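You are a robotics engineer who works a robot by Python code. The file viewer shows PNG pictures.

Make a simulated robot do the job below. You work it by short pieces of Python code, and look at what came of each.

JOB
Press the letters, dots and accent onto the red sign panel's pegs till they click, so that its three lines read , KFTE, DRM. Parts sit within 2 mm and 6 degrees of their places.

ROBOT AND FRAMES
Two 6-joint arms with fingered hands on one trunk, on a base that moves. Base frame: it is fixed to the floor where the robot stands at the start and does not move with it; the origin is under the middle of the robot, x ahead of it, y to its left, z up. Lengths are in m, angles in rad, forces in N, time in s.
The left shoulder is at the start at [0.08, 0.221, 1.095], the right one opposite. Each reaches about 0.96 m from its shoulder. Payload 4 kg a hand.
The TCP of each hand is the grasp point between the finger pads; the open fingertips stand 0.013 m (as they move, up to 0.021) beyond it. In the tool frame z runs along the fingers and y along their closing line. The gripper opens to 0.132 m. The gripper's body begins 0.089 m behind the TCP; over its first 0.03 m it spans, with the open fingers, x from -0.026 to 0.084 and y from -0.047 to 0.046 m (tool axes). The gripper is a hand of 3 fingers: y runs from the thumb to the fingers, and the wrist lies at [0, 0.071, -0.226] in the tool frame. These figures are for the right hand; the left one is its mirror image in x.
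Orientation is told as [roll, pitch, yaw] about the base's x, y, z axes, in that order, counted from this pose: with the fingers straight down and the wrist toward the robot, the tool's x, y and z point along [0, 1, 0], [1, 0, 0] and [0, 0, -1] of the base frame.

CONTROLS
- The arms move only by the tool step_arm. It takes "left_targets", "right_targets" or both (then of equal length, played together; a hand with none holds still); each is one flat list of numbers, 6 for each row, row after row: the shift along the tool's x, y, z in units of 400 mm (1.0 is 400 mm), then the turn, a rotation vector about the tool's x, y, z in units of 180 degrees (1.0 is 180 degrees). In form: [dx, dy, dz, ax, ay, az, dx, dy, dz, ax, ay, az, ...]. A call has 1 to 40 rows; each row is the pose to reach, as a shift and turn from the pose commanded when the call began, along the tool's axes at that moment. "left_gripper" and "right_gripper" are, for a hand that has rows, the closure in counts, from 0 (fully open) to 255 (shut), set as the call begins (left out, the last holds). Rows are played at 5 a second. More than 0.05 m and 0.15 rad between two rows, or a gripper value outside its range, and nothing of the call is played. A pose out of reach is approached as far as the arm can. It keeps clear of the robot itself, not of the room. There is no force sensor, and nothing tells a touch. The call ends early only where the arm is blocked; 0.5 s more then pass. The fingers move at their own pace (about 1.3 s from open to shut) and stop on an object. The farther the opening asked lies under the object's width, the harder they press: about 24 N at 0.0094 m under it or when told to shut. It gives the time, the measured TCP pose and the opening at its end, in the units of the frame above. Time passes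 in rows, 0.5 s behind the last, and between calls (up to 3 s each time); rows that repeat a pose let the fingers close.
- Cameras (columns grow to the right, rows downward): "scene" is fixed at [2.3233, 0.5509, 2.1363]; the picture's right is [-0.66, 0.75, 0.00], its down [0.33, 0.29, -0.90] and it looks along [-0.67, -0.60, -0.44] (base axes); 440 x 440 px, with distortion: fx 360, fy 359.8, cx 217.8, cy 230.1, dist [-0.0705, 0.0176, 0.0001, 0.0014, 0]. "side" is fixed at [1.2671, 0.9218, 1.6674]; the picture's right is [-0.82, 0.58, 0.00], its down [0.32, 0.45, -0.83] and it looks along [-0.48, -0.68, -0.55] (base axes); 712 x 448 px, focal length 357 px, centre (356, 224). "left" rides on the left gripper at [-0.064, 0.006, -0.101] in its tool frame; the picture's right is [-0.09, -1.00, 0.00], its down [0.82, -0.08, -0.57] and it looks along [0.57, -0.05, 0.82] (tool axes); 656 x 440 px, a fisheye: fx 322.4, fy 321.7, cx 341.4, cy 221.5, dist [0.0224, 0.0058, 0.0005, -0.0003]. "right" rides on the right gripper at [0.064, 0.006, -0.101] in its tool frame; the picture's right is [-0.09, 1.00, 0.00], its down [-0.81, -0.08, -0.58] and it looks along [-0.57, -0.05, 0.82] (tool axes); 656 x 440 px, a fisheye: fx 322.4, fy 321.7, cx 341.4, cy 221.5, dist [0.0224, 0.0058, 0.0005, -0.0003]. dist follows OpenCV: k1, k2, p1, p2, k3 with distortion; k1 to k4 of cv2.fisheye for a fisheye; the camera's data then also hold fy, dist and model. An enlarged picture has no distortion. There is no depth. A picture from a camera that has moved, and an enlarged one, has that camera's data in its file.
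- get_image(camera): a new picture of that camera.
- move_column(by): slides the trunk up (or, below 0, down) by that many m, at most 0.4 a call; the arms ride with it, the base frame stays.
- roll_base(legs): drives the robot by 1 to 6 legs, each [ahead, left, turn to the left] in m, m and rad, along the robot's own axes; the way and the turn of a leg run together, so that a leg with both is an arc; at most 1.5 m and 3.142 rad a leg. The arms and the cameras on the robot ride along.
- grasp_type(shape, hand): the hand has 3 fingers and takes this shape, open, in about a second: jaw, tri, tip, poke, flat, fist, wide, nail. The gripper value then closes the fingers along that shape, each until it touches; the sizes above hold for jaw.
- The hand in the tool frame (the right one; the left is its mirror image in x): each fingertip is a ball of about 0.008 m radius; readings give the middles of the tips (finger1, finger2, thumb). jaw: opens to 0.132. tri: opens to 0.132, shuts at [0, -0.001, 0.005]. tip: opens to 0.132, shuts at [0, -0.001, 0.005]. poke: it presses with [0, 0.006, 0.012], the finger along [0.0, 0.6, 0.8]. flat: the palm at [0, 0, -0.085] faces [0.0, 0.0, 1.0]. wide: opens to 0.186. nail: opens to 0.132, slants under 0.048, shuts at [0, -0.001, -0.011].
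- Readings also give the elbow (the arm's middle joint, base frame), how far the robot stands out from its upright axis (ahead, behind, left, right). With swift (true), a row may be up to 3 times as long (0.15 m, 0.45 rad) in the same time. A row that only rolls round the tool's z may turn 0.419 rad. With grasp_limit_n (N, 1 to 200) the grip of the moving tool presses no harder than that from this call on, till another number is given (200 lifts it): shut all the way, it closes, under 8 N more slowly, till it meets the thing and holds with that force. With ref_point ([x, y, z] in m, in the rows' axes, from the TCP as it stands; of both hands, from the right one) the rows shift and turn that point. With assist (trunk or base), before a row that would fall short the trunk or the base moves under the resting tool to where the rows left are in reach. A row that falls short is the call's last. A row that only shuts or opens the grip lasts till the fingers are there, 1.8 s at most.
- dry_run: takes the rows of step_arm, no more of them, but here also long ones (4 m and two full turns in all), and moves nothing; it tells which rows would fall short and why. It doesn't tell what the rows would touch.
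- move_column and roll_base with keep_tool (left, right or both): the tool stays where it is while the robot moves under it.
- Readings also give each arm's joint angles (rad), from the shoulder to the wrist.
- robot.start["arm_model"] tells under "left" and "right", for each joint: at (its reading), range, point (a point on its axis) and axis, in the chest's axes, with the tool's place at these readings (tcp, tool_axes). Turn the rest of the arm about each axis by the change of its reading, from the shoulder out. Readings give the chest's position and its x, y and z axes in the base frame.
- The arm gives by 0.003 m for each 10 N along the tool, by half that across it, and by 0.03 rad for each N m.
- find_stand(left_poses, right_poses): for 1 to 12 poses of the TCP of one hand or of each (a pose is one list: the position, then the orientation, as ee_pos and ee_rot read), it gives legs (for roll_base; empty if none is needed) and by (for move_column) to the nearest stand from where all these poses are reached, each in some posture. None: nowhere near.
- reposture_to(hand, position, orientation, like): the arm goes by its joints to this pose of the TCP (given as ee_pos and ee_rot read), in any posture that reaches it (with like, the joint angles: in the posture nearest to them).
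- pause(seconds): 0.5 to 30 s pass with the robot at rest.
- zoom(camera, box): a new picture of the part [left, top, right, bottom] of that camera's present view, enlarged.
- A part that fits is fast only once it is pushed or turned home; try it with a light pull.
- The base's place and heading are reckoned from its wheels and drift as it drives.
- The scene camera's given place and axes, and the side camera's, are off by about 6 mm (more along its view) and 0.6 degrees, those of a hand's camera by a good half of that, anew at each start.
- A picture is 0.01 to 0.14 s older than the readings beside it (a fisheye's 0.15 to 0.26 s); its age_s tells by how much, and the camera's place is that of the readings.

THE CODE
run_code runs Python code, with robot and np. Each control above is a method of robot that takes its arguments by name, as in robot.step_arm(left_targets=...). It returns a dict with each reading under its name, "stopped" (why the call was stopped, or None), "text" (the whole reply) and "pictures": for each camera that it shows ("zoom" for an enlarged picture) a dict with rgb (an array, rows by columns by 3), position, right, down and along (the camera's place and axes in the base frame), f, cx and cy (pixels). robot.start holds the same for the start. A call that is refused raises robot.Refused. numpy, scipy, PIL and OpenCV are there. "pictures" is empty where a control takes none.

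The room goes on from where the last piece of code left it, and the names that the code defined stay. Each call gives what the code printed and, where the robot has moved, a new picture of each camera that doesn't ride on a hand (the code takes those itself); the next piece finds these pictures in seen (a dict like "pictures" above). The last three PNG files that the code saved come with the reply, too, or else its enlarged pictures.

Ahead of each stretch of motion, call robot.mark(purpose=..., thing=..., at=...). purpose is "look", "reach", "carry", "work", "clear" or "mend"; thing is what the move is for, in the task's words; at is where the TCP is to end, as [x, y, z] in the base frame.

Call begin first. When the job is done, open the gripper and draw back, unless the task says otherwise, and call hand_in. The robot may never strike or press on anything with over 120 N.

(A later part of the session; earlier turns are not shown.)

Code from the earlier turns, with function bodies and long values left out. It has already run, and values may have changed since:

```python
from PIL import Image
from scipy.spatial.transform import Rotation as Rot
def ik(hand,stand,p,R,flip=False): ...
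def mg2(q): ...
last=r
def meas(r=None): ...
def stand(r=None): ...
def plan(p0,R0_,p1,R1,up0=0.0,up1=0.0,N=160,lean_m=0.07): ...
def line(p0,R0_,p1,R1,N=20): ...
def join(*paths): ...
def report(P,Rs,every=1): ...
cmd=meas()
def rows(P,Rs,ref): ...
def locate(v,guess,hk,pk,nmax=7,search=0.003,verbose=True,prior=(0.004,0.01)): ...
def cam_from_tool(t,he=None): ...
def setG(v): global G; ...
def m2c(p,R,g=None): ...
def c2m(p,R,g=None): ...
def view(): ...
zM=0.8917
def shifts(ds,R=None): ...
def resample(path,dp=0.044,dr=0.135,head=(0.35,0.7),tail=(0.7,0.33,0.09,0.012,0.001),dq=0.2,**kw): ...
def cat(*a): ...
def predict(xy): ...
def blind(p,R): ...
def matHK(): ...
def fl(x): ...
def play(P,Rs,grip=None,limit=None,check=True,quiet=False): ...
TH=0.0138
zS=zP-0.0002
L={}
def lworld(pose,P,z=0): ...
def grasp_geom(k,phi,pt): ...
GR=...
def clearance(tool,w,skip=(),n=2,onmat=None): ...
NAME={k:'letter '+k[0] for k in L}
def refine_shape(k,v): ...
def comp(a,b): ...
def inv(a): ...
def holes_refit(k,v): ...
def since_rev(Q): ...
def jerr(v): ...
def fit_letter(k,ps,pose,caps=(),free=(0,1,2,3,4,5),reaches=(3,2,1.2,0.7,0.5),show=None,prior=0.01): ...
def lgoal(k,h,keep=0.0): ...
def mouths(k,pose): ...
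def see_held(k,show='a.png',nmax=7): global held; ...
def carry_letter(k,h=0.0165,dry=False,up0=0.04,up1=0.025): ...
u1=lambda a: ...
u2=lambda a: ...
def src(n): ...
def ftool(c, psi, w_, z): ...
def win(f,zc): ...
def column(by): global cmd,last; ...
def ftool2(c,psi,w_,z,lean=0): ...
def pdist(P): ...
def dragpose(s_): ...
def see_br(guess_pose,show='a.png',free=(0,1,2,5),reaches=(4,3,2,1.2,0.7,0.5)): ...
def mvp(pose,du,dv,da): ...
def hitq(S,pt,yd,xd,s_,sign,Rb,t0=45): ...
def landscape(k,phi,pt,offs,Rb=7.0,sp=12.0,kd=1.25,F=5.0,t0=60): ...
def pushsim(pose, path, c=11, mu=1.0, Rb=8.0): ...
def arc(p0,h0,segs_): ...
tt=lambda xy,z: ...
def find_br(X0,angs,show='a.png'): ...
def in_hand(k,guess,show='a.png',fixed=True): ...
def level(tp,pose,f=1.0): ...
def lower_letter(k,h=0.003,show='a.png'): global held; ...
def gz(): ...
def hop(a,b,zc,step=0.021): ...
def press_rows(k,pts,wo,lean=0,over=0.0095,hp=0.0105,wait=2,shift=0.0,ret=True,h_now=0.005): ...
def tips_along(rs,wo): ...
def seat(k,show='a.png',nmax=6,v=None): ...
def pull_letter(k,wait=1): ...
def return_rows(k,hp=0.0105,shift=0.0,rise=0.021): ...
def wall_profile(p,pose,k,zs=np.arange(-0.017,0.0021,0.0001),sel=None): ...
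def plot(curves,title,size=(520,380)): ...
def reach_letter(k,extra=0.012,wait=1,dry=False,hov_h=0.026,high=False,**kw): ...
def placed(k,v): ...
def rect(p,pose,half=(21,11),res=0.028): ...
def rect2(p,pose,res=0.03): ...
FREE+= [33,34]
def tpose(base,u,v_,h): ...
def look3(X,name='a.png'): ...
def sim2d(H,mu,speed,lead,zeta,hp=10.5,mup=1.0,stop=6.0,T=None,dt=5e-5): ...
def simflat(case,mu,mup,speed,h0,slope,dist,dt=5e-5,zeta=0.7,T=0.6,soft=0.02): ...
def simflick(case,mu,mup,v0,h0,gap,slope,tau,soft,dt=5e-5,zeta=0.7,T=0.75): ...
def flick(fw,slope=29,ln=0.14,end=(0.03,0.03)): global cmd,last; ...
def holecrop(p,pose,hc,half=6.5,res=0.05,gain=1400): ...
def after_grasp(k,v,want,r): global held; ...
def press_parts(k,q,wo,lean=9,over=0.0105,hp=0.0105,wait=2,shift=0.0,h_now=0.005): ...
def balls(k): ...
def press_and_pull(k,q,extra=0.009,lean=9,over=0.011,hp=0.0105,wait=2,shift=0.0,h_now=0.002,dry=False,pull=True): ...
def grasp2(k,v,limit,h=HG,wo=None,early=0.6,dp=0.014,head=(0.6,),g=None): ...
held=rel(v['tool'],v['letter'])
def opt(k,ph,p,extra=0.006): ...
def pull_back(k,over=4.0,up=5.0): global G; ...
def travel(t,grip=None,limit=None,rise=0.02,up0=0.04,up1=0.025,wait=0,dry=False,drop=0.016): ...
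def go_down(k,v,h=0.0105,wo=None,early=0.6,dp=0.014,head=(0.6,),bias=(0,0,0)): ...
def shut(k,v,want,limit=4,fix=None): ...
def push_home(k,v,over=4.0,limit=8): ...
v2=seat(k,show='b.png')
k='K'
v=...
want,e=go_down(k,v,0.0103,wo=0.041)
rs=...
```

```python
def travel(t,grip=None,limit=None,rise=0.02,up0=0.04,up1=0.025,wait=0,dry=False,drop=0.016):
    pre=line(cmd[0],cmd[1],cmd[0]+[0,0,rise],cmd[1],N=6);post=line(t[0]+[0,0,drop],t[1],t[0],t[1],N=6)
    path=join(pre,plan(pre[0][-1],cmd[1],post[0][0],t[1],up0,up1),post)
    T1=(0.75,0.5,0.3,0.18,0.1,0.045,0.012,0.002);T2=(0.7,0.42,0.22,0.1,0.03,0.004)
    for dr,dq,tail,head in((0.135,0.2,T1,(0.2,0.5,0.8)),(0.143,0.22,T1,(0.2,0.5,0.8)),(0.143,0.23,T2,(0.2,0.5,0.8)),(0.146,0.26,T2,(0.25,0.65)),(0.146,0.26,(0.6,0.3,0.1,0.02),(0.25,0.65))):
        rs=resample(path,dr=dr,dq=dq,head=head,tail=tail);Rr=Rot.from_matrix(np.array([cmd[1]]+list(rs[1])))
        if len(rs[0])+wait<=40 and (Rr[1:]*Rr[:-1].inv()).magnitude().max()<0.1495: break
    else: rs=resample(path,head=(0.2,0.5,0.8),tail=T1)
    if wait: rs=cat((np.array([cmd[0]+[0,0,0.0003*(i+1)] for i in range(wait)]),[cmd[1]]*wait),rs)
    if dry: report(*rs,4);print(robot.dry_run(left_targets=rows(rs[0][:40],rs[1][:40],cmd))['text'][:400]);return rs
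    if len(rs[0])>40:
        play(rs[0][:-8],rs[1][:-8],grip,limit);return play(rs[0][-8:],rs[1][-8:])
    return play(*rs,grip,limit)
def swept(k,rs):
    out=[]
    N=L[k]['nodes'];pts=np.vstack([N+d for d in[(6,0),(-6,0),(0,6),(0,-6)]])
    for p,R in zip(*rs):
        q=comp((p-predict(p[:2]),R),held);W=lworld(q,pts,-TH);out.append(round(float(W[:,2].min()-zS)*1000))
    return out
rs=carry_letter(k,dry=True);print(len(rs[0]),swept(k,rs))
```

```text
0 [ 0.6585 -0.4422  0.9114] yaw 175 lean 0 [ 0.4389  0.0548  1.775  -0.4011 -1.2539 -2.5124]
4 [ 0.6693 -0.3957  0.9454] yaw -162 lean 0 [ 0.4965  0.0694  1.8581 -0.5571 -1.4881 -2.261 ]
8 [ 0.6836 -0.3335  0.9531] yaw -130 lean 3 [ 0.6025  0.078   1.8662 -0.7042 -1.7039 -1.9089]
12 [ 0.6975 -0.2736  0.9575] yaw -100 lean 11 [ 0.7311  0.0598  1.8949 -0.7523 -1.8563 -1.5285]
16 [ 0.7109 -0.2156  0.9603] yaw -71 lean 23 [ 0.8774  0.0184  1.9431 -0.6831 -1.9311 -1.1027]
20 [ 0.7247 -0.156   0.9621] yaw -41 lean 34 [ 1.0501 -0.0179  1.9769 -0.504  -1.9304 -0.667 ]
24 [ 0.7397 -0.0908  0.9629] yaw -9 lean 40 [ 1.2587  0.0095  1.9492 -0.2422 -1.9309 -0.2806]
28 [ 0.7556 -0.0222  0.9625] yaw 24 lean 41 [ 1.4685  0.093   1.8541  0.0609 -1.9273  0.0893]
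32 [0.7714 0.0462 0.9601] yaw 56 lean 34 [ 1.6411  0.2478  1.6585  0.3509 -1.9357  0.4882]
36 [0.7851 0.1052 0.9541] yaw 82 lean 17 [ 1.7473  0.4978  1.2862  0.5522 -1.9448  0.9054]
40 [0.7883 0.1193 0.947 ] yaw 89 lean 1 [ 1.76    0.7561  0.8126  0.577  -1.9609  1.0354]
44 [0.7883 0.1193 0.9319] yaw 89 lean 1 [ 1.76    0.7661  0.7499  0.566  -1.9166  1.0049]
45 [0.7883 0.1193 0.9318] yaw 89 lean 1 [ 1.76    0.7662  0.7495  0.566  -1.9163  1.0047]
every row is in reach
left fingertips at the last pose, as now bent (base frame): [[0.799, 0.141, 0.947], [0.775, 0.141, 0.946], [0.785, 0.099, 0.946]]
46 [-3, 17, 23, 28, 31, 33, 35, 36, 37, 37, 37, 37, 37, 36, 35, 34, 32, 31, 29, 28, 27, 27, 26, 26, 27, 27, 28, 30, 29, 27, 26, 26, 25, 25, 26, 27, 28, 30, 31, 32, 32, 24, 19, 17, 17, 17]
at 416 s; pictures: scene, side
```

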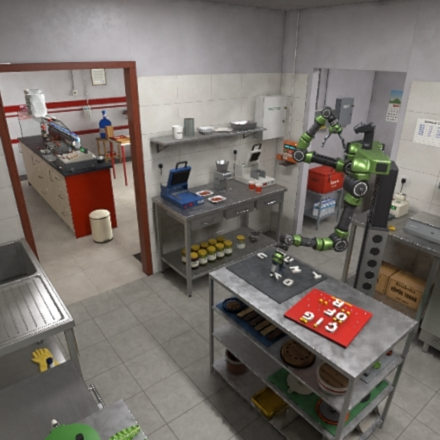

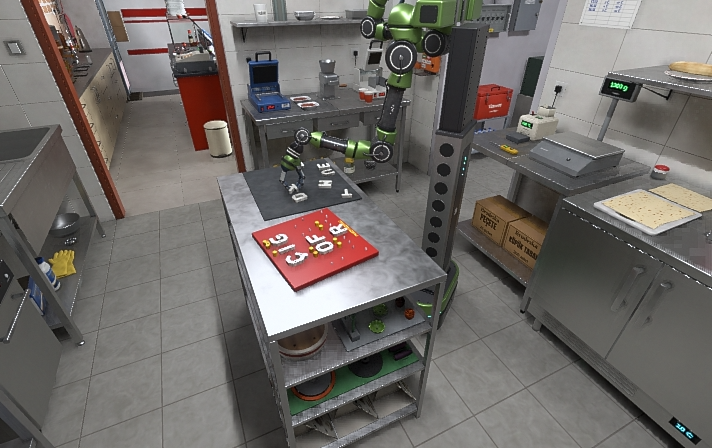

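```python
def fit_rows(path,start,heads=((0.2,0.5,0.8),(0.25,0.65)),n=40):
    T1=(0.75,0.5,0.3,0.18,0.1,0.045,0.012,0.002);T2=(0.7,0.42,0.22,0.1,0.03,0.004)
    for dr,dq,tail,head in((0.135,0.2,T1,heads[0]),(0.143,0.22,T1,heads[0]),(0.143,0.23,T2,heads[0]),(0.145,0.26,T2,heads[1]),(0.147,0.26,T2,heads[1])):
        rs=resample(path,dr=dr,dq=dq,head=head,tail=tail);Rr=Rot.from_matrix(np.array([start]+list(rs[1])))
        if len(rs[0])<=n and (Rr[1:]*Rr[:-1].inv()).magnitude().max()<0.1495: return rs
def travel(t,grip=None,limit=None,rise=0.02,up0=0.04,up1=0.025,wait=0,dry=False,drop=0.016):
    pre=line(cmd[0],cmd[1],cmd[0]+[0,0,rise],cmd[1],N=6);post=line(t[0]+[0,0,drop],t[1],t[0],t[1],N=6)
    mid=plan(pre[0][-1],cmd[1],post[0][0],t[1],up0,up1);rs=fit_rows(join(pre,mid,post),cmd[1]);parts=[rs]
    if rs is None:
        for i in range(8,80,4):
            b=fit_rows(join((mid[0][i:],mid[1][i:]),post),mid[1][i],heads=((0.5,),(0.6,)))
            if b is not None: break
        a=resample(join(pre,(mid[0][:i+1],mid[1][:i+1])),head=(0.2,0.5,0.8),tail=(0.5,));parts=[a,b];rs=cat(a,b)
    if dry: report(*rs,4);print([len(p[0]) for p in parts],robot.dry_run(left_targets=rows(rs[0][:40],rs[1][:40],cmd))['text'][:40]);return rs
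    r=play(*parts[0],grip,limit)
    return play(*parts[1]) if len(parts)>1 else r
rs=carry_letter(k,dry=True);sw=swept(k,rs);print(len(rs[0]),sw)
if min(sw[5:-6])>22:
    v=carry_letter(k);print(last['left_gripper_width']);balls(k);print(held[0]*1000)
```

```text
0 [ 0.6585 -0.4422  0.9086] yaw 175 lean 0 [ 0.4389  0.0537  1.7683 -0.4021 -1.2467 -2.5092]
4 [ 0.6654 -0.4125  0.9422] yaw -170 lean 0 [ 0.4736  0.0666  1.8522 -0.5036 -1.4251 -2.3574]
8 [ 0.6809 -0.3453  0.952 ] yaw -136 lean 2 [ 0.58    0.0779  1.8642 -0.6828 -1.6664 -1.9774]
12 [ 0.6958 -0.2807  0.9571] yaw -104 lean 10 [ 0.7147  0.0636  1.8899 -0.7526 -1.8418 -1.577 ]
16 [ 0.7102 -0.2184  0.9602] yaw -72 lean 22 [ 0.8698  0.0206  1.9407 -0.6892 -1.9295 -1.1243]
20 [ 0.725  -0.1545  0.9622] yaw -40 lean 35 [ 1.0547 -0.0179  1.9769 -0.4988 -1.9305 -0.6576]
24 [ 0.7412 -0.0845  0.963 ] yaw -5 lean 41 [ 1.2791  0.0143  1.9439 -0.2144 -1.9294 -0.2452]
28 [ 0.7583 -0.0107  0.9622] yaw 30 lean 40 [ 1.5008  0.1149  1.8285  0.1118 -1.9306  0.1529]
32 [0.7751 0.0622 0.959 ] yaw 63 lean 32 [ 1.6744  0.2926  1.5956  0.4113 -1.9303  0.5888]
36 [0.7876 0.1161 0.951 ] yaw 87 lean 9 [ 1.76    0.6186  1.0774  0.5783 -1.9586  1.003 ]
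40 [0.7883 0.1193 0.9334] yaw 89 lean 1 [ 1.76    0.7649  0.7564  0.567  -1.921   1.0079]
42 [0.7883 0.1193 0.9318] yaw 89 lean 1 [ 1.76    0.7662  0.7495  0.566  -1.9163  1.0047]
[3, 40] every row is in reach
left fingertips at
43 [-6, 9, 18, 23, 27, 31, 33, 35, 36, 37, 37, 37, 37, 37, 35, 34, 32, 31, 29, 28, 27, 26, 26, 26, 27, 28, 29, 29, 28, 26, 26, 25, 25, 26, 27, 28, 30, 32, 33, 23, 18, 17, 17]
rows 3 stopped None t 416.8 pos [ 0.6595 -0.4378  0.9347] err mm [0.  0.3 1.5] rot err [ 0.18 -0.16 -0.18] w 0.0244 chest 1.4569
rows 40 stopped None t 425.5 pos [0.7856 0.1199 0.9324] err mm [-2.7  0.6  0.6] rot err [ 0.17  0.03 -0.1 ] w 0.0243 chest 1.4583
tool in map [0.7831 0.1273 0.9339] yaw 88.46 lean [ 0.87 -0.16] cmd-map mm [ 5.2 -8.  -2.1] [-0.13 -0.    0.11]
hand: mouths-pegs [[0.5, 0.22, 15.42], [0.45, 0.44, 15.57]] tilt [0.4 0.2] {'n': [(195, 56)], 'res': [0.03], 'grow': [0.03, -0.01]}
all:  mouths-pegs [[0.72, 0.23, 15.8], [0.67, 0.45, 15.78]] tilt [ 0.4 -0. ] {'n': [(193, 56), (105, 28), (189, 56)], 'res': [0.03, 0.33, 0.11], 'grow': [0.01, -0.01, -0.24, -0.0, 0.01, 0.04]}
refs 14 slid in hand [-0.23  0.05  0.13] static offset [ 5.6 -7.8 -2.7] tips [[-0.0112, 0.0211, 0.0058], [0.0127, 0.0211, 0.0053], [-0.0004, -0.0205, 0.0047]]
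0.0243
balls [[-29.5, 10.5, -5.7], [-29.5, -13.4, -5.2], [12.1, -0.3, -4.9]] gap [-1.1 -1.  -1.3] normals deg [-180. -180.   44.]
[-0.6811 -8.3707 -0.132 ]
at 425 s; pictures: scene, side, a.png
```

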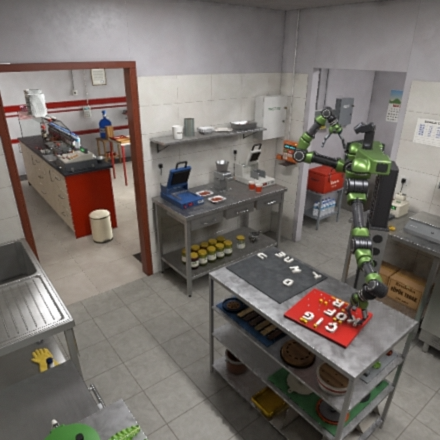

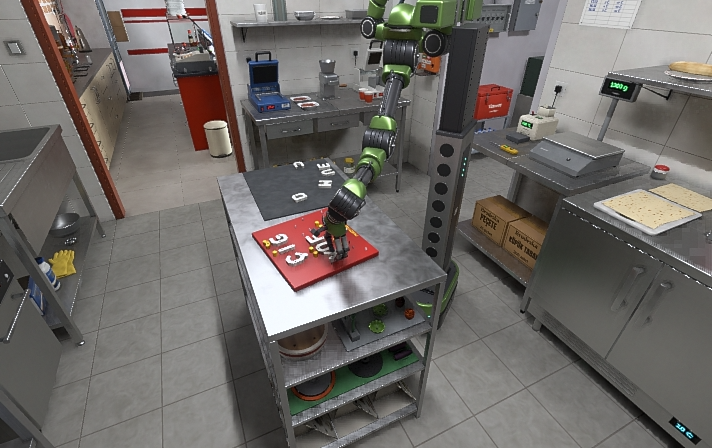

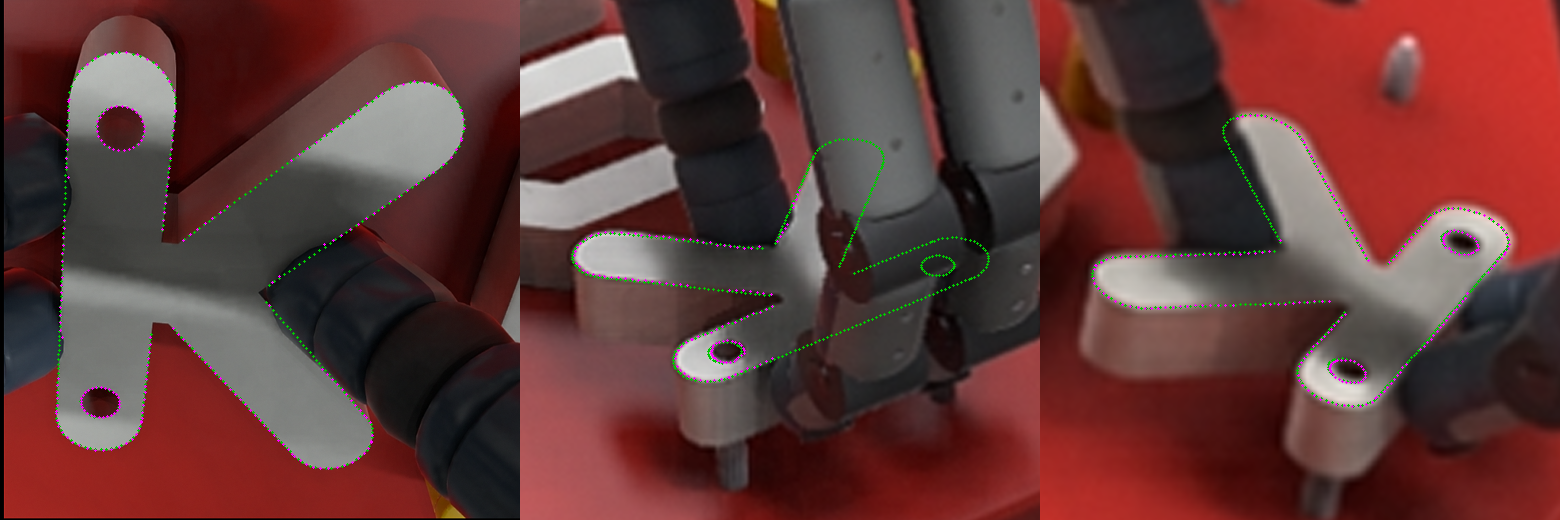

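```python
def finish(k,h=0.003):
    v=lower_letter(k,h,show='b.png');print('w',last['left_gripper_width'],'err',((meas()[0]-cmd[0])*1000).round(1))
    if not(np.abs(v['m'][:,:2]).max()<1.2 and v['m'][:,2].max()<6.5): print('NOT ON PEGS');return v,False
    push_home(k,v);v2=seat(k,show='b.png')
    if not v2['zs'][1:].max()<1.65: print('NOT FLUSH');return v2,False
    v=pull_back(k);print('w',last['left_gripper_width'],'hand rose %.1f'%((v['tool'][0][2]-v2['tool'][0][2])*1000));return v,v['zs'][1:].max()<1.5
v,ok=finish(k);print(ok)
```

```text
tool in map [0.7822 0.1267 0.9254] yaw 88.88 lean [ 0.59 -0.3 ] cmd-map mm [ 5.5 -7.7 -6.3] [-0.24  0.17 -0.01]
hand: mouths-pegs [[-0.38, -0.3, 6.99], [-0.44, -0.31, 7.02]] tilt [0.2 0. ] {'n': [(189, 56)], 'res': [0.02], 'grow': [0.03, -0.01]}
all:  mouths-pegs [[-0.91, -0.24, 6.06], [-0.97, -0.26, 6.51]] tilt [0.3 0.6] {'n': [(187, 56), (109, 28), (181, 56)], 'res': [0.06, 0.29, 0.34], 'grow': [0.06, -0.02, 0.08, -0.07, -0.06, 0.08]}
refs 10 slid in hand [ 0.52 -0.03  1.03] static offset [ 5.6 -7.8 -2.7] tips [[-0.0112, 0.0211, 0.0058], [0.0127, 0.0211, 0.0053], [-0.0004, -0.0205, 0.0047]]
w 0.0243 err [-1.4  0.6  3.3]
NOT ON PEGS
False
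at 427 s; pictures: scene, side, b.png
```

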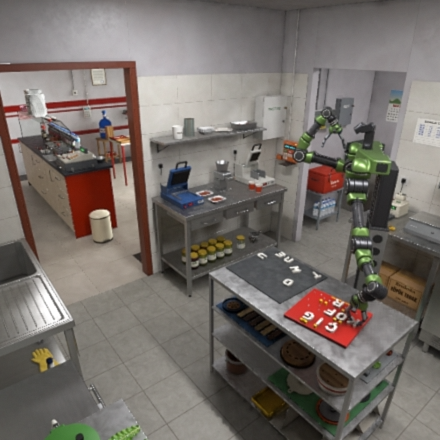

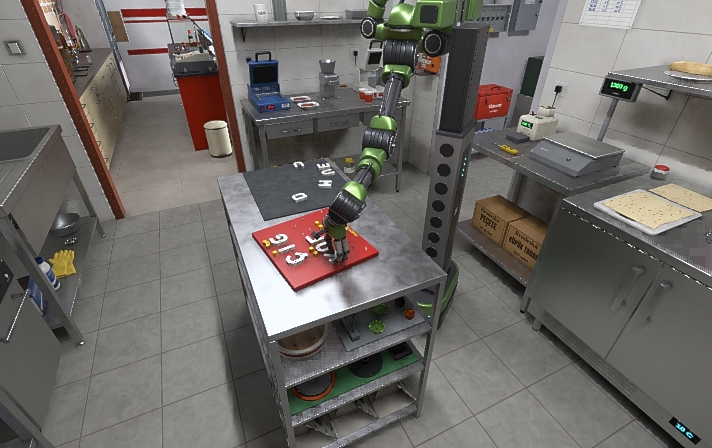

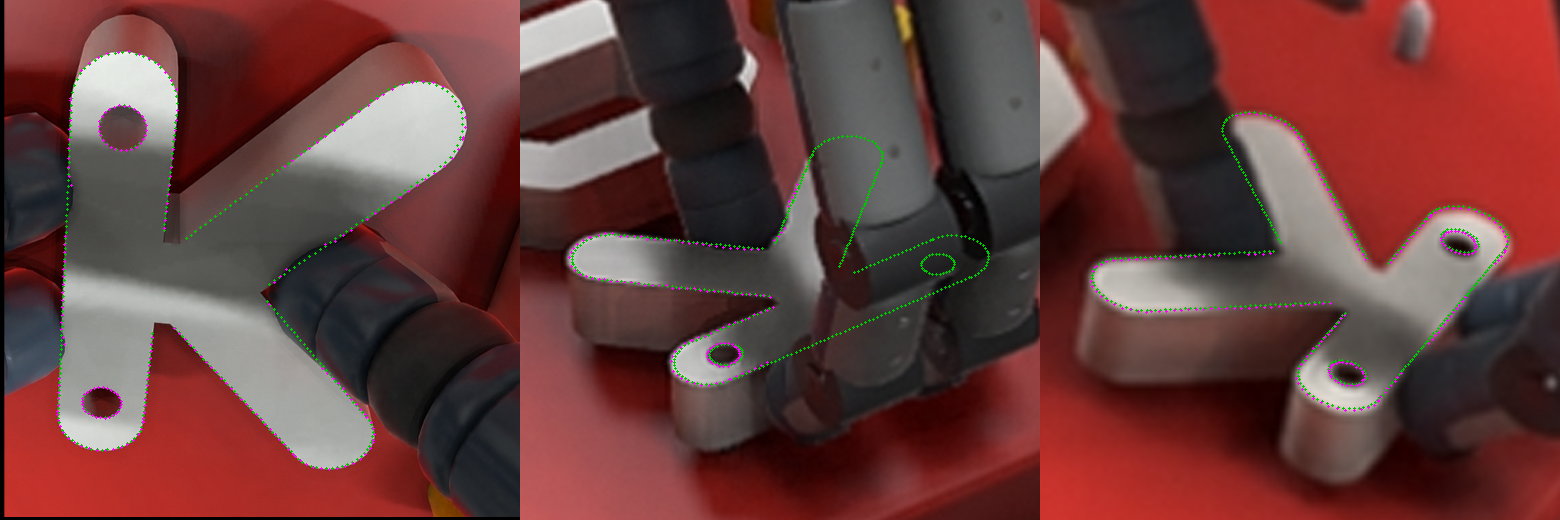

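```python
def finish2(k,v):
    push_home(k,v);v2=seat(k,show='b.png')
    if not v2['zs'][1:].max()<1.65: print('NOT FLUSH');return v2,False
    v=pull_back(k);print('w',last['left_gripper_width'],'hand rose %.1f'%((v['tool'][0][2]-v2['tool'][0][2])*1000));return v,v['zs'][1:].max()<1.5
def finish(k,h=0.003):
    v=lower_letter(k,h,show='b.png');print('w',last['left_gripper_width'],'err',((meas()[0]-cmd[0])*1000).round(1))
    if not(np.abs(v['m'][:,:2]).max()<1.2 and v['m'][:,2].max()<7.5): print('NOT ON PEGS');return v,False
    return finish2(k,v)
held=(np.array([-0.00068,-0.00837,-0.0001]),held[1])
v,ok=finish2(k,v);print(ok)
```

```text
rows 4 stopped None t 427.8 pos [0.786  0.1189 0.9155] err mm [-1.9 -0.4  6.9] rot err [0.32 0.11 0.14] w 0.0259 chest 1.4583
tool in map [0.7825 0.1272 0.9175] yaw 88.88 lean [ 0.36 -0.66] cmd-map mm [ 5.4 -7.9 -8.9] [-0.35 -0.09 -0.03]
hand z  [[0.07, 0.02, 0.68], [0.02, 0.02, 0.55]] tilt [ 0.1 -0.2] [(197, 56)] [0.03]
fixed z [[0.03, -0.0, 1.03], [-0.03, 0.0, 1.03]] tilt [0. 0.] [(112, 28), (192, 56)] [0.28, 0.25]
all     [[0.31, 0.03, 1.12], [0.26, 0.06, 0.82]] tilt [ 0.2 -0.4] [(196, 56), (110, 28), (192, 56)] [0.04, 0.25, 0.16]
refs 17 tips [[-0.012, 0.0203, 0.0058], [0.0117, 0.0195, 0.005], [-0.0004, -0.0205, 0.0047]]
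rows 5 stopped None t 428.9 pos [0.7861 0.1197 0.9171] err mm [-1.8  0.4 -0.5] rot err [0.21 0.23 0.14] w 0.027 chest 1.4574
tool in map [0.7823 0.1272 0.9185] yaw 88.90 lean [ 0.26 -0.54] cmd-map mm [ 5.7 -7.9 -0.9] [-0.25 -0.2  -0.06]
hand z  [[0.07, 0.02, 0.78], [0.02, 0.02, 0.64]] tilt [ 0.1 -0.2] [(204, 56)] [0.03]
fixed z [[0.03, -0.0, 1.04], [-0.03, 0.0, 1.04]] tilt [0. 0.] [(109, 28), (193, 56)] [0.28, 0.24]
all     [[0.27, 0.01, 1.13], [0.21, 0.03, 0.86]] tilt [ 0.2 -0.4] [(203, 56), (109, 28), (193, 56)] [0.04, 0.23, 0.19]
refs 16 tips [[-0.0123, 0.0206, 0.0052], [0.0124, 0.0214, 0.0049], [-0.0002, -0.022, 0.0035]]
w 0.027 hand rose 1.0
True
at 429 s; pictures: scene, side, b.png, a.png
```

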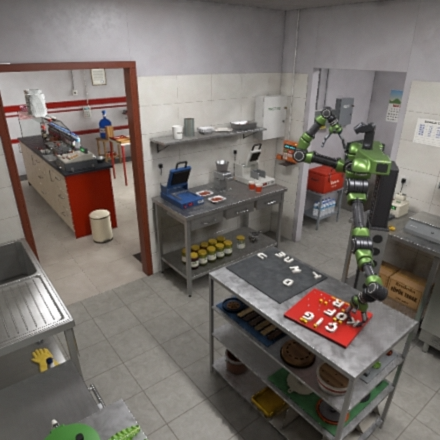

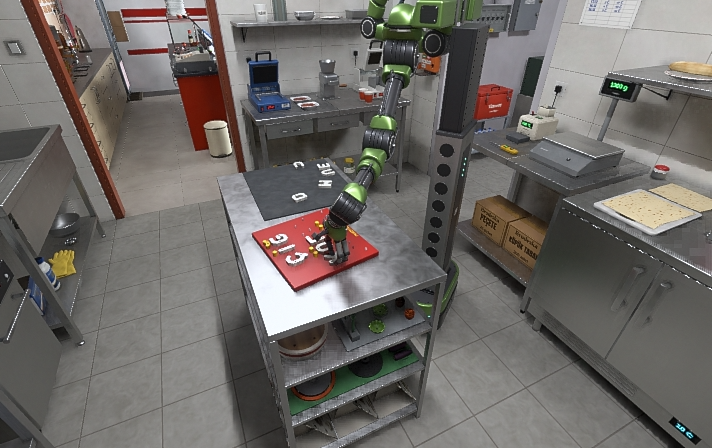

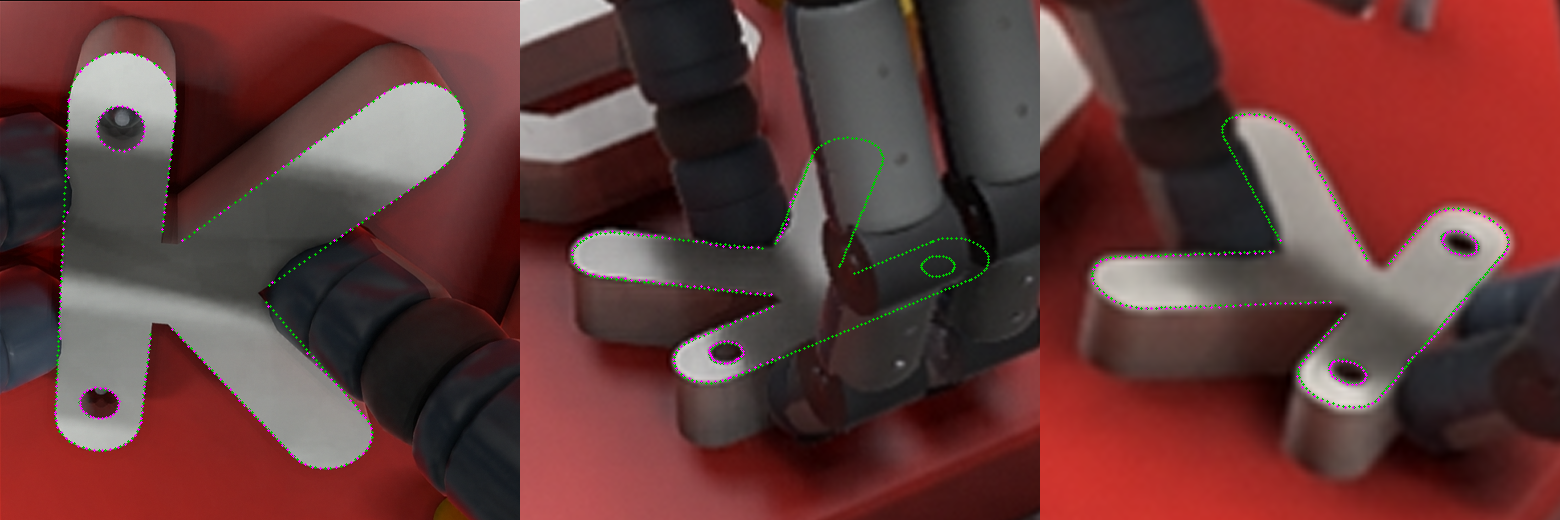

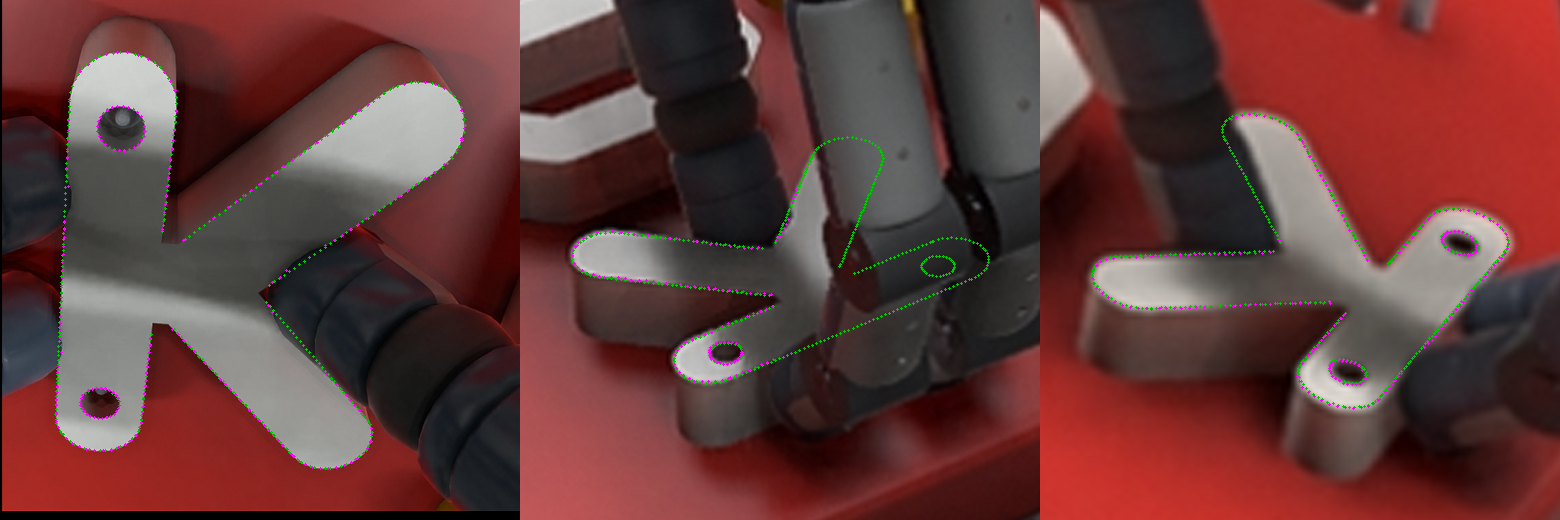

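```python
z0=v['tool'][0][2];robot.mark(purpose='work',thing=NAME[k],at=fl(cmd[0]+[0,0,0.003]))
play(*shifts([(0,0,2),(0,0,3),(0,0,3.1)]));v=seat(k);print('hand rose %.1f'%((v['tool'][0][2]-z0)*1000))
```

```text
rows 3 stopped None t 429.8 pos [0.7857 0.1194 0.9217] err mm [-2.2  0.1  1. ] rot err [0.21 0.11 0.14] w 0.027 chest 1.4576
tool in map [0.7824 0.1273 0.922 ] yaw 88.87 lean [ 0.24 -0.54] cmd-map mm [ 5.6 -8.  -1.3] [-0.24 -0.21 -0.03]
hand z  [[0.07, 0.02, 0.64], [0.02, 0.02, 0.5]] tilt [ 0.1 -0.2] [(173, 56)] [0.03]
fixed z [[0.03, -0.0, 1.1], [-0.03, 0.0, 1.1]] tilt [0. 0.] [(105, 28), (173, 56)] [0.25, 0.26]
all     [[0.39, 0.04, 1.22], [0.33, 0.08, 0.86]] tilt [ 0.3 -0.5] [(173, 56), (104, 28), (172, 56)] [0.04, 0.22, 0.14]
refs 10 tips [[-0.0123, 0.0206, 0.0052], [0.0124, 0.0214, 0.0049], [-0.0002, -0.022, 0.0035]]
hand rose 3.5
at 430 s; pictures: scene, side, a.png
```

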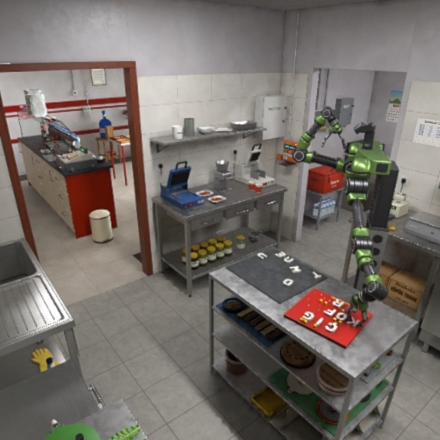

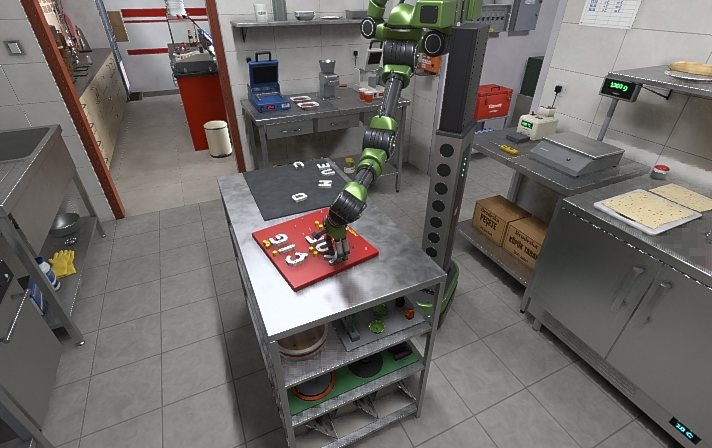

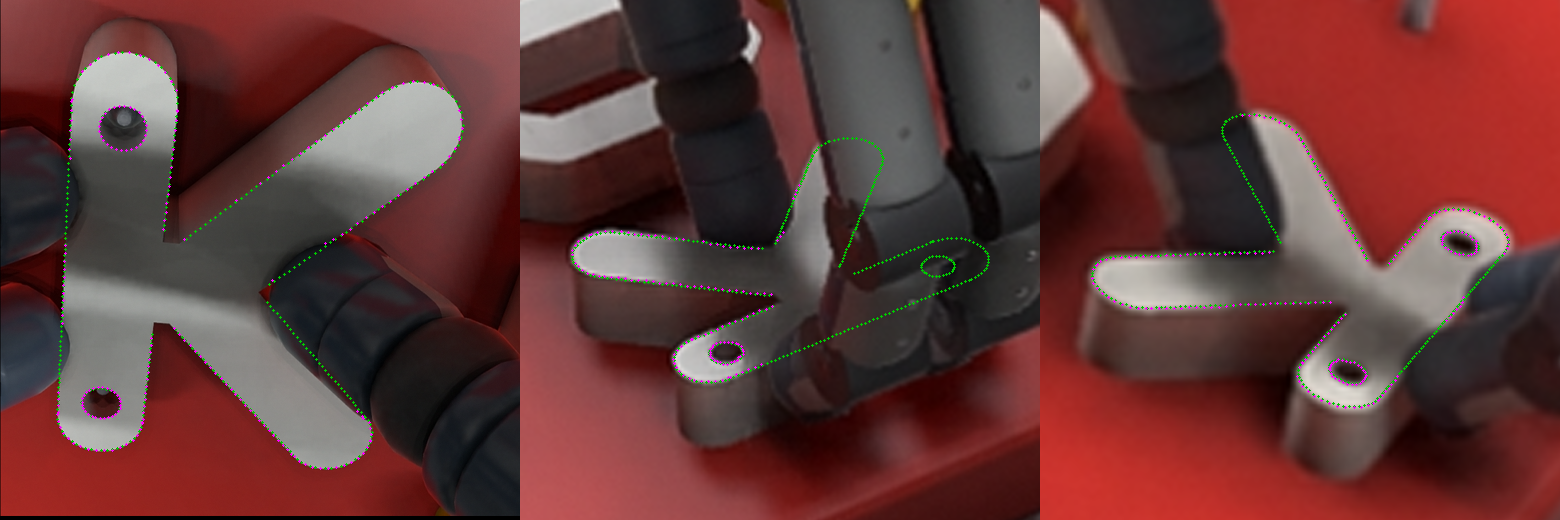

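```python
placed('K',v);pull_back.__defaults__=(4.0,7.0);print(clearance(c2m(*cmd),0.047,['K'],2))
k='E';rs=reach_letter(k,wait=0,dry=True);print(len(rs[0]))
```

```text
[(9.0, 'O', 'th'), (34.8, ('D', 25), 'th')]
0 [0.7879 0.1193 0.9295] yaw 89 lean 1 [ 1.7628  0.7471  0.773   0.5836 -1.9188  1.0079]
4 [0.7657 0.0778 0.9554] yaw 92 lean 15 [ 1.7427  0.3995  1.4346  0.6513 -1.9321  1.11  ]
8 [ 0.682  -0.0784  0.9658] yaw 97 lean 10 [ 1.5597  0.0463  1.9381  0.7567 -1.9316  1.5064]
12 [ 0.5981 -0.2349  0.9672] yaw 93 lean 2 [ 1.1778 -0.1629  2.168   0.7441 -1.8642  1.843 ]
16 [ 0.5143 -0.3914  0.9638] yaw 81 lean 0 [ 0.5939 -0.2234  2.2141  0.6429 -1.6656  2.1161]
20 [ 0.4358 -0.5378  0.9535] yaw 75 lean 0 [ 0.0917 -0.0778  2.0451  0.4776 -1.4488  2.4203]
24 [ 0.4203 -0.5667  0.9316] yaw 75 lean 0 [ 0.0136 -0.0451  1.9449  0.4431 -1.3551  2.4586]
27 [ 0.4203 -0.5667  0.929 ] yaw 75 lean 0 [ 0.0136 -0.0466  1.9388  0.4438 -1.3482  2.4552]
[28] every row is in reach
left fingertips at
28
at 430 s; pictures: scene, side
```

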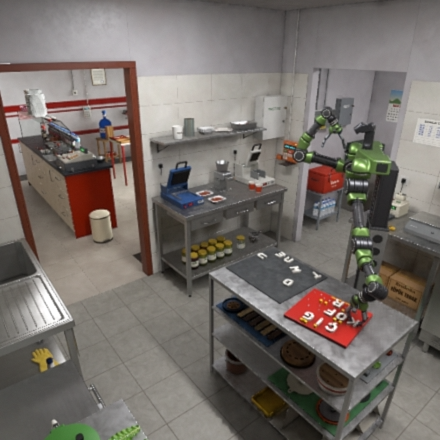

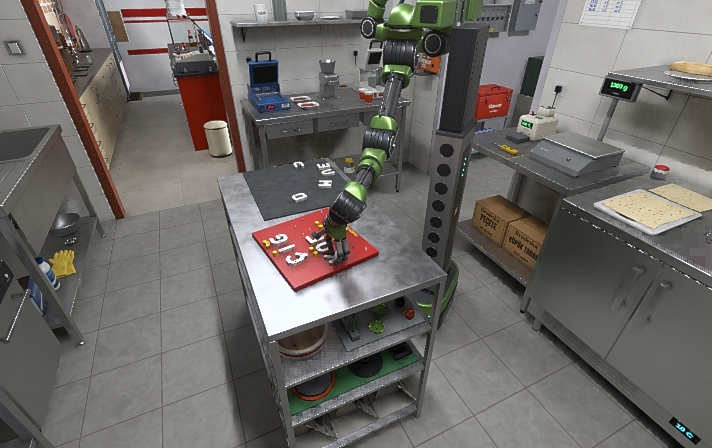

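```python
v=reach_letter(k,extra=0.012,wait=0);holes_refit(k,v);refine_shape(k,v);print(L[k]['nodes'].round(1).tolist())
opt(k,90,(0,0));print(landscape(k,90,(0,0),np.arange(0,4.1,1)).round(2).tolist())
```

```text
rows 28 stopped None t 436.2 pos [ 0.418  -0.5666  0.9306] err mm [-2.3  0.1  1.6] rot err [ 0.3  -0.2   0.19] w 0.0484 chest 1.4588
seen E.0:0.07 E.1:0.10 U2.0:0.07
tool in map [ 0.4167 -0.5544  0.9324] yaw 75.23 lean [ 0.12 -0.05] cmd-map mm [  3.6 -12.3  -3.4] [-0.12  0.05 -0.08]
letter seen off by mm [0.06 0.02 0.27] [ 0.    0.   -0.04] {'n': [(179, 56)], 'res': [0.31], 'grow': [0.33, -0.01]}
hover off by [-0.8 -0.6  0.6]
holes moved [[-0.06, 0.04], [0.03, -0.13]] spacing 56.91 pegs 56.68
goal angle -1.22
on plane: off [-0.05  0.03  0.  ] -0.04 nodes moved 0.35 r 6.15
free fit off [ 0.05 -0.02  0.15] [-0.02 -0.1  -0.02] {'n': [(216, 56)], 'res': [0.03], 'grow': [0.03, -0.02]}
[[-17.0, -23.8], [-16.9, 0.0], [-16.9, 23.9], [8.5, 0.0], [16.8, -23.9], [16.8, 23.8]]
E 90 (0, 0) c [-4.7  0. ] w 36.4 (0, 0, 0) -0.0 yaw 75>89 (1.3, 1.58) (1.42, 1.58) [(7.7, 'U2', 'f2')] [(18.7, ('p', 8), 'f2'), (25.9, ('D', 4), 'f2')]
[[-4.0, 94.25, 50.54], [-3.0, 93.25, 50.93], [-2.0, 92.25, 51.21], [-1.0, 91.0, 51.37], [-0.0, 90.0, 51.42], [1.0, 89.0, 51.37], [2.0, 87.75, 51.2], [3.0, 86.75, 50.93], [4.0, 85.75, 50.53]]
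at 436 s; pictures: scene, side, a.png
```

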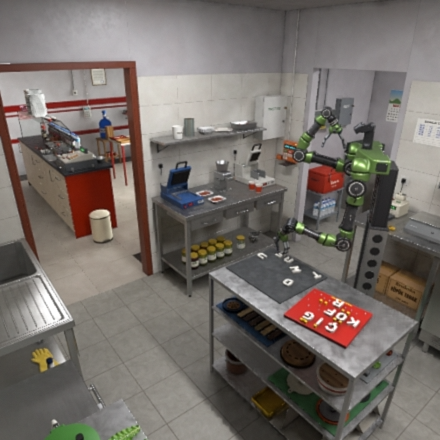

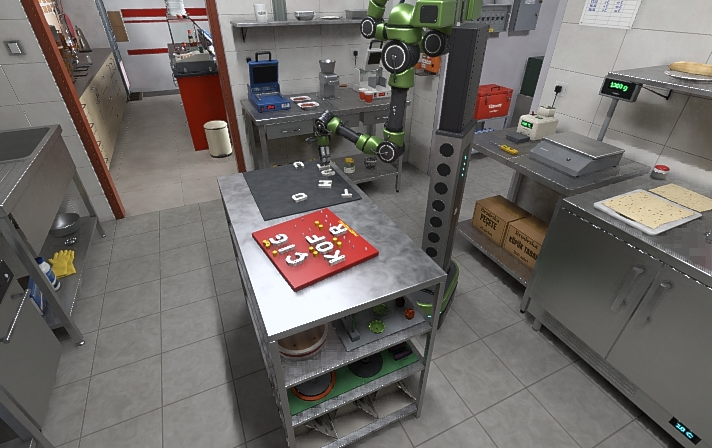

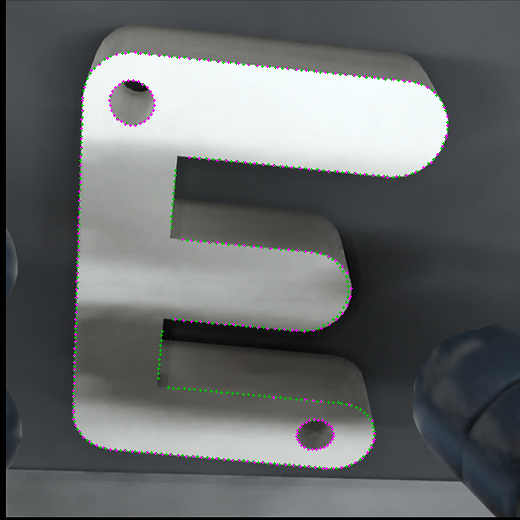

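```python
GR[k]=grasp_geom(k,90,(0,0))
want,e=go_down(k,v,0.0101,bias=(-0.3,0,0))
if abs((e@want[1])[0])<0.0013 and -0.002<e[2]<0.0018:
    w=shut(k,v,want,4)
    rs=carry_letter(k,dry=True);print(len(rs[0]),swept(k,rs))
```

```text
tool in map [ 0.4178 -0.5535  0.9096] yaw 75.24 lean [ 0.24 -0.06] cmd-map mm [  2.8 -12.6  -6.7] [-0.35  0.11 -0.2 ]
refs 3 off wanted [0.5 0.3 3.3] in tool [-0.4  0.5 -3.3] nails over mat 4.9
at 437 s; pictures: scene, side, a.png
```

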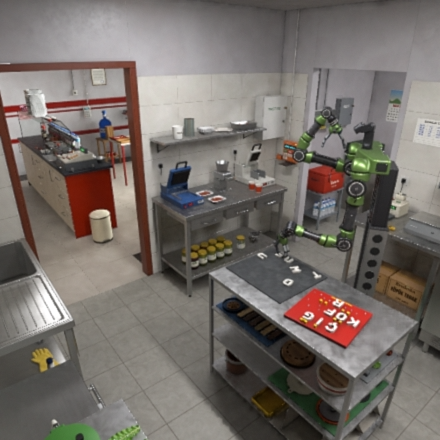

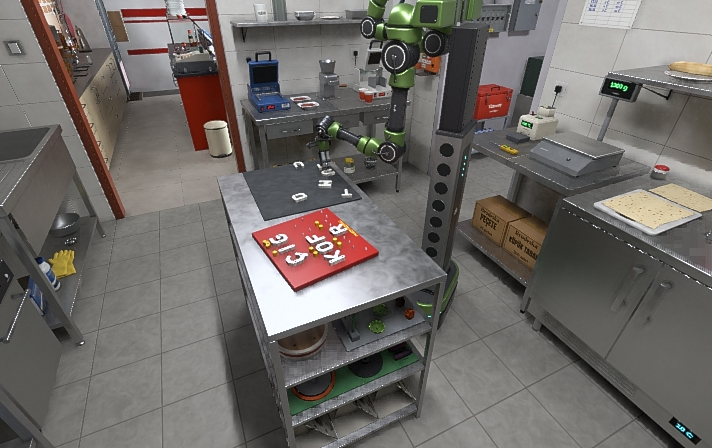

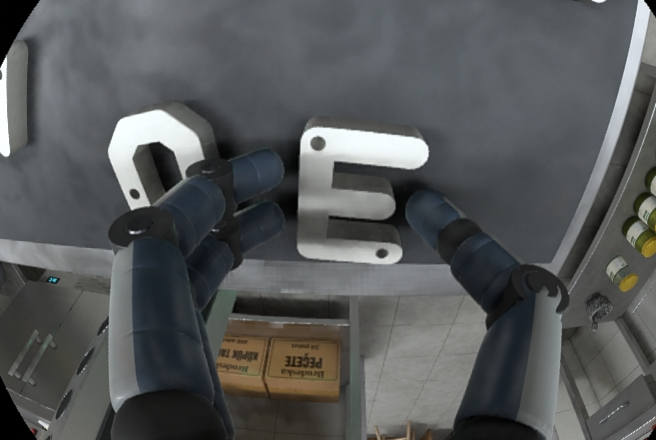

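```python
def relook(want):
    w=view();guess=cam_from_tool(c2m(*cmd));locate(w,guess,matHK(),FREE,nmax=5,search=0.005,verbose=False,prior=(0.003,0.003));setG(w)
    e=w['tool'][0]-want[0];print('t',w['r']['clock'],'refs',len(w['ob']),'off wanted',(e*1000).round(1),'in tool',(e@want[1]*1000).round(1),'nails over mat %.1f'%((w['tool'][0][2]-zM-0.013)*1000),'err',((meas()[0]-cmd[0])*1000).round(1))
    Image.fromarray(w['full']['rgb']).save('a.png');return e
e=relook(want)
```

```text
tool in map [ 0.4178 -0.5535  0.9095] yaw 75.27 lean [ 0.29 -0.09] cmd-map mm [  2.8 -12.6  -6.7] [-0.41  0.14 -0.23]
t 437.2 refs 3 off wanted [0.5 0.3 3.3] in tool [-0.4  0.5 -3.3] nails over mat 4.8 err [-2.8 -0.2  1.7]
at 437 s; pictures: a.png
```

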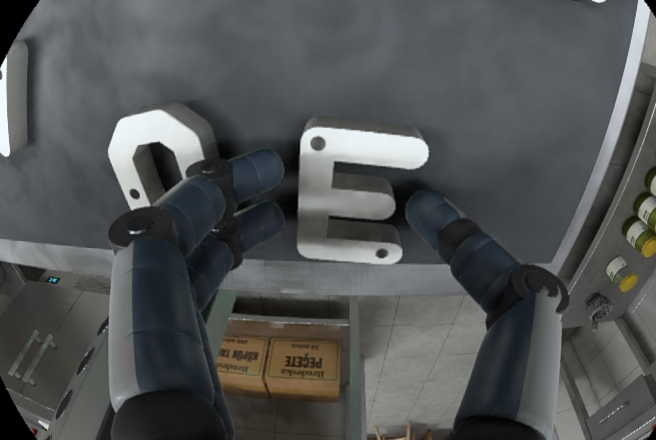

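```python
G=gz();G['pc']=G['pc']-[0,0,0.0008]
w=shut(k,v,want,4)
rs=carry_letter(k,dry=True);print(len(rs[0]),swept(k,rs))
```

```text
rows 1 stopped None t 438.3 pos [ 0.4175 -0.5651  0.9046] err mm [-3.1  1.   1.8] rot err [ 0.42 -0.25  0.31] w 0.0362 chest 1.4588
tool in map [ 0.418  -0.5534  0.9065] yaw 75.26 lean [ 0.29 -0.1 ] cmd-map mm [  2.5 -12.7  -3.7] [-0.41  0.15 -0.23]
off wanted [0.8 0.4 0.2] 1 tips [[-0.012, 0.0252, 0.0042], [0.012, 0.0257, 0.0051], [-0.0005, -0.0266, 0.0039]]
letter moved [0.31 0.63 0.06] [ 0.1 -0.1  0.1] {'n': [(205, 56)], 'res': [0.03], 'grow': [0.03, -0.02]}
ball centres over its bottom [10.6  9.8 10.8] width 0.0362
balls [[-29.9, 12.5, -3.2], [-30.4, -11.5, -4.0], [21.9, 1.1, -3.0]] gap [-1.  -0.6 -0.5] normals deg [180. 180.   4.]
nails over its bottom 1.8
0 [ 0.4206 -0.5661  0.9118] yaw 75 lean 0 [ 0.0271 -0.0613  1.8994  0.4592 -1.3045  2.4169]
4 [ 0.5036 -0.4706  0.9553] yaw 79 lean 0 [ 0.3828 -0.1161  2.0852  0.578  -1.5543  2.2439]
8 [ 0.6215 -0.335   0.9632] yaw 87 lean 0 [ 0.8914 -0.0296  2.0202  0.6972 -1.7696  1.9917]
12 [ 0.7395 -0.1993  0.9606] yaw 90 lean 0 [ 1.2423  0.2436  1.6745  0.7389 -1.9032  1.7213]
16 [ 0.7832 -0.149   0.9398] yaw 89 lean 0 [ 1.3297  0.3743  1.4243  0.7164 -1.8839  1.5548]
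20 [ 0.7832 -0.149   0.9327] yaw 89 lean 0 [ 1.3297  0.3721  1.4068  0.7123 -1.869   1.5412]
[21] every row is in reach
left fingertips at
21 [-5, 17, 28, 35, 39, 43, 45, 46, 47, 48, 47, 47, 44, 42, 38, 32, 24, 19, 17, 17, 17]
at 438 s; pictures: scene, side, b.png
```

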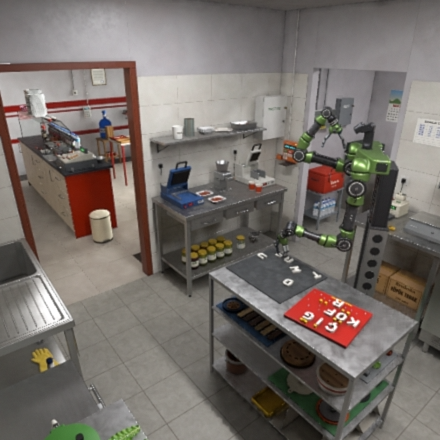

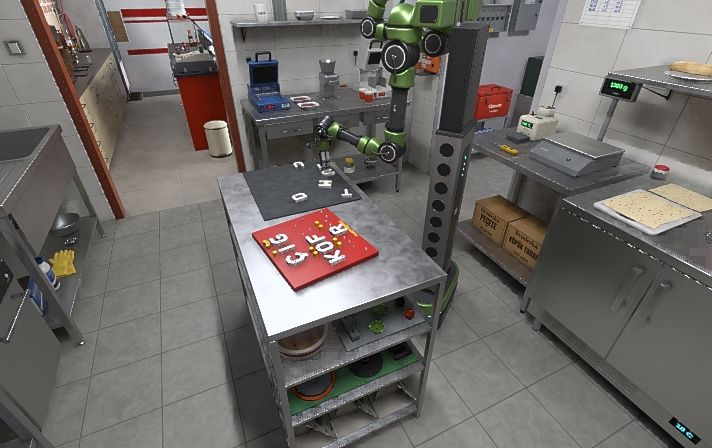

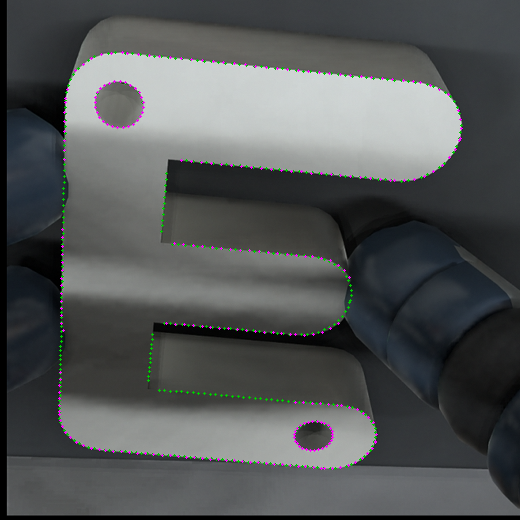

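```python
v=carry_letter(k);print(last['left_gripper_width']);balls(k);print(held[0]*1000)
```

```text
rows 21 stopped None t 443.4 pos [ 0.7813 -0.1474  0.9335] err mm [-1.9  1.6  0.8] rot err [ 0.23 -0.07  0.2 ] w 0.0348 chest 1.4578
tool in map [ 0.7786 -0.1374  0.9343] yaw 88.91 lean [0.5  0.05] cmd-map mm [  4.5 -11.6  -1.7] [-0.27  0.01 -0.07]
hand: mouths-pegs [[0.92, 1.95, 15.25], [0.55, 2.11, 15.12]] tilt [ 0.1 -0.1] {'n': [(212, 56)], 'res': [0.03], 'grow': [0.03, -0.02]}
all:  mouths-pegs [[1.51, 1.91, 16.3], [1.08, 2.19, 15.57]] tilt [ 0.3 -0.7] {'n': [(212, 56), (95, 27), (209, 54)], 'res': [0.04, 0.52, 0.11], 'grow': [0.0, 0.0, -0.47, 0.21, 0.06, 0.1]}
refs 14 slid in hand [-0.44  0.11 -0.78] static offset [ 5.2 -9.7 -3. ] tips [[-0.012, 0.0252, 0.0042], [0.012, 0.0257, 0.0051], [-0.0005, -0.0266, 0.0039]]
0.0348
balls [[-29.9, 11.7, -4.1], [-30.2, -12.3, -4.7], [22.0, 0.8, -3.8]] gap [-1.  -0.8 -0.4] normals deg [180. 180.   3.]
[ 0.0957 -4.5751  0.1595]
at 443 s; pictures: scene, side, a.png
```

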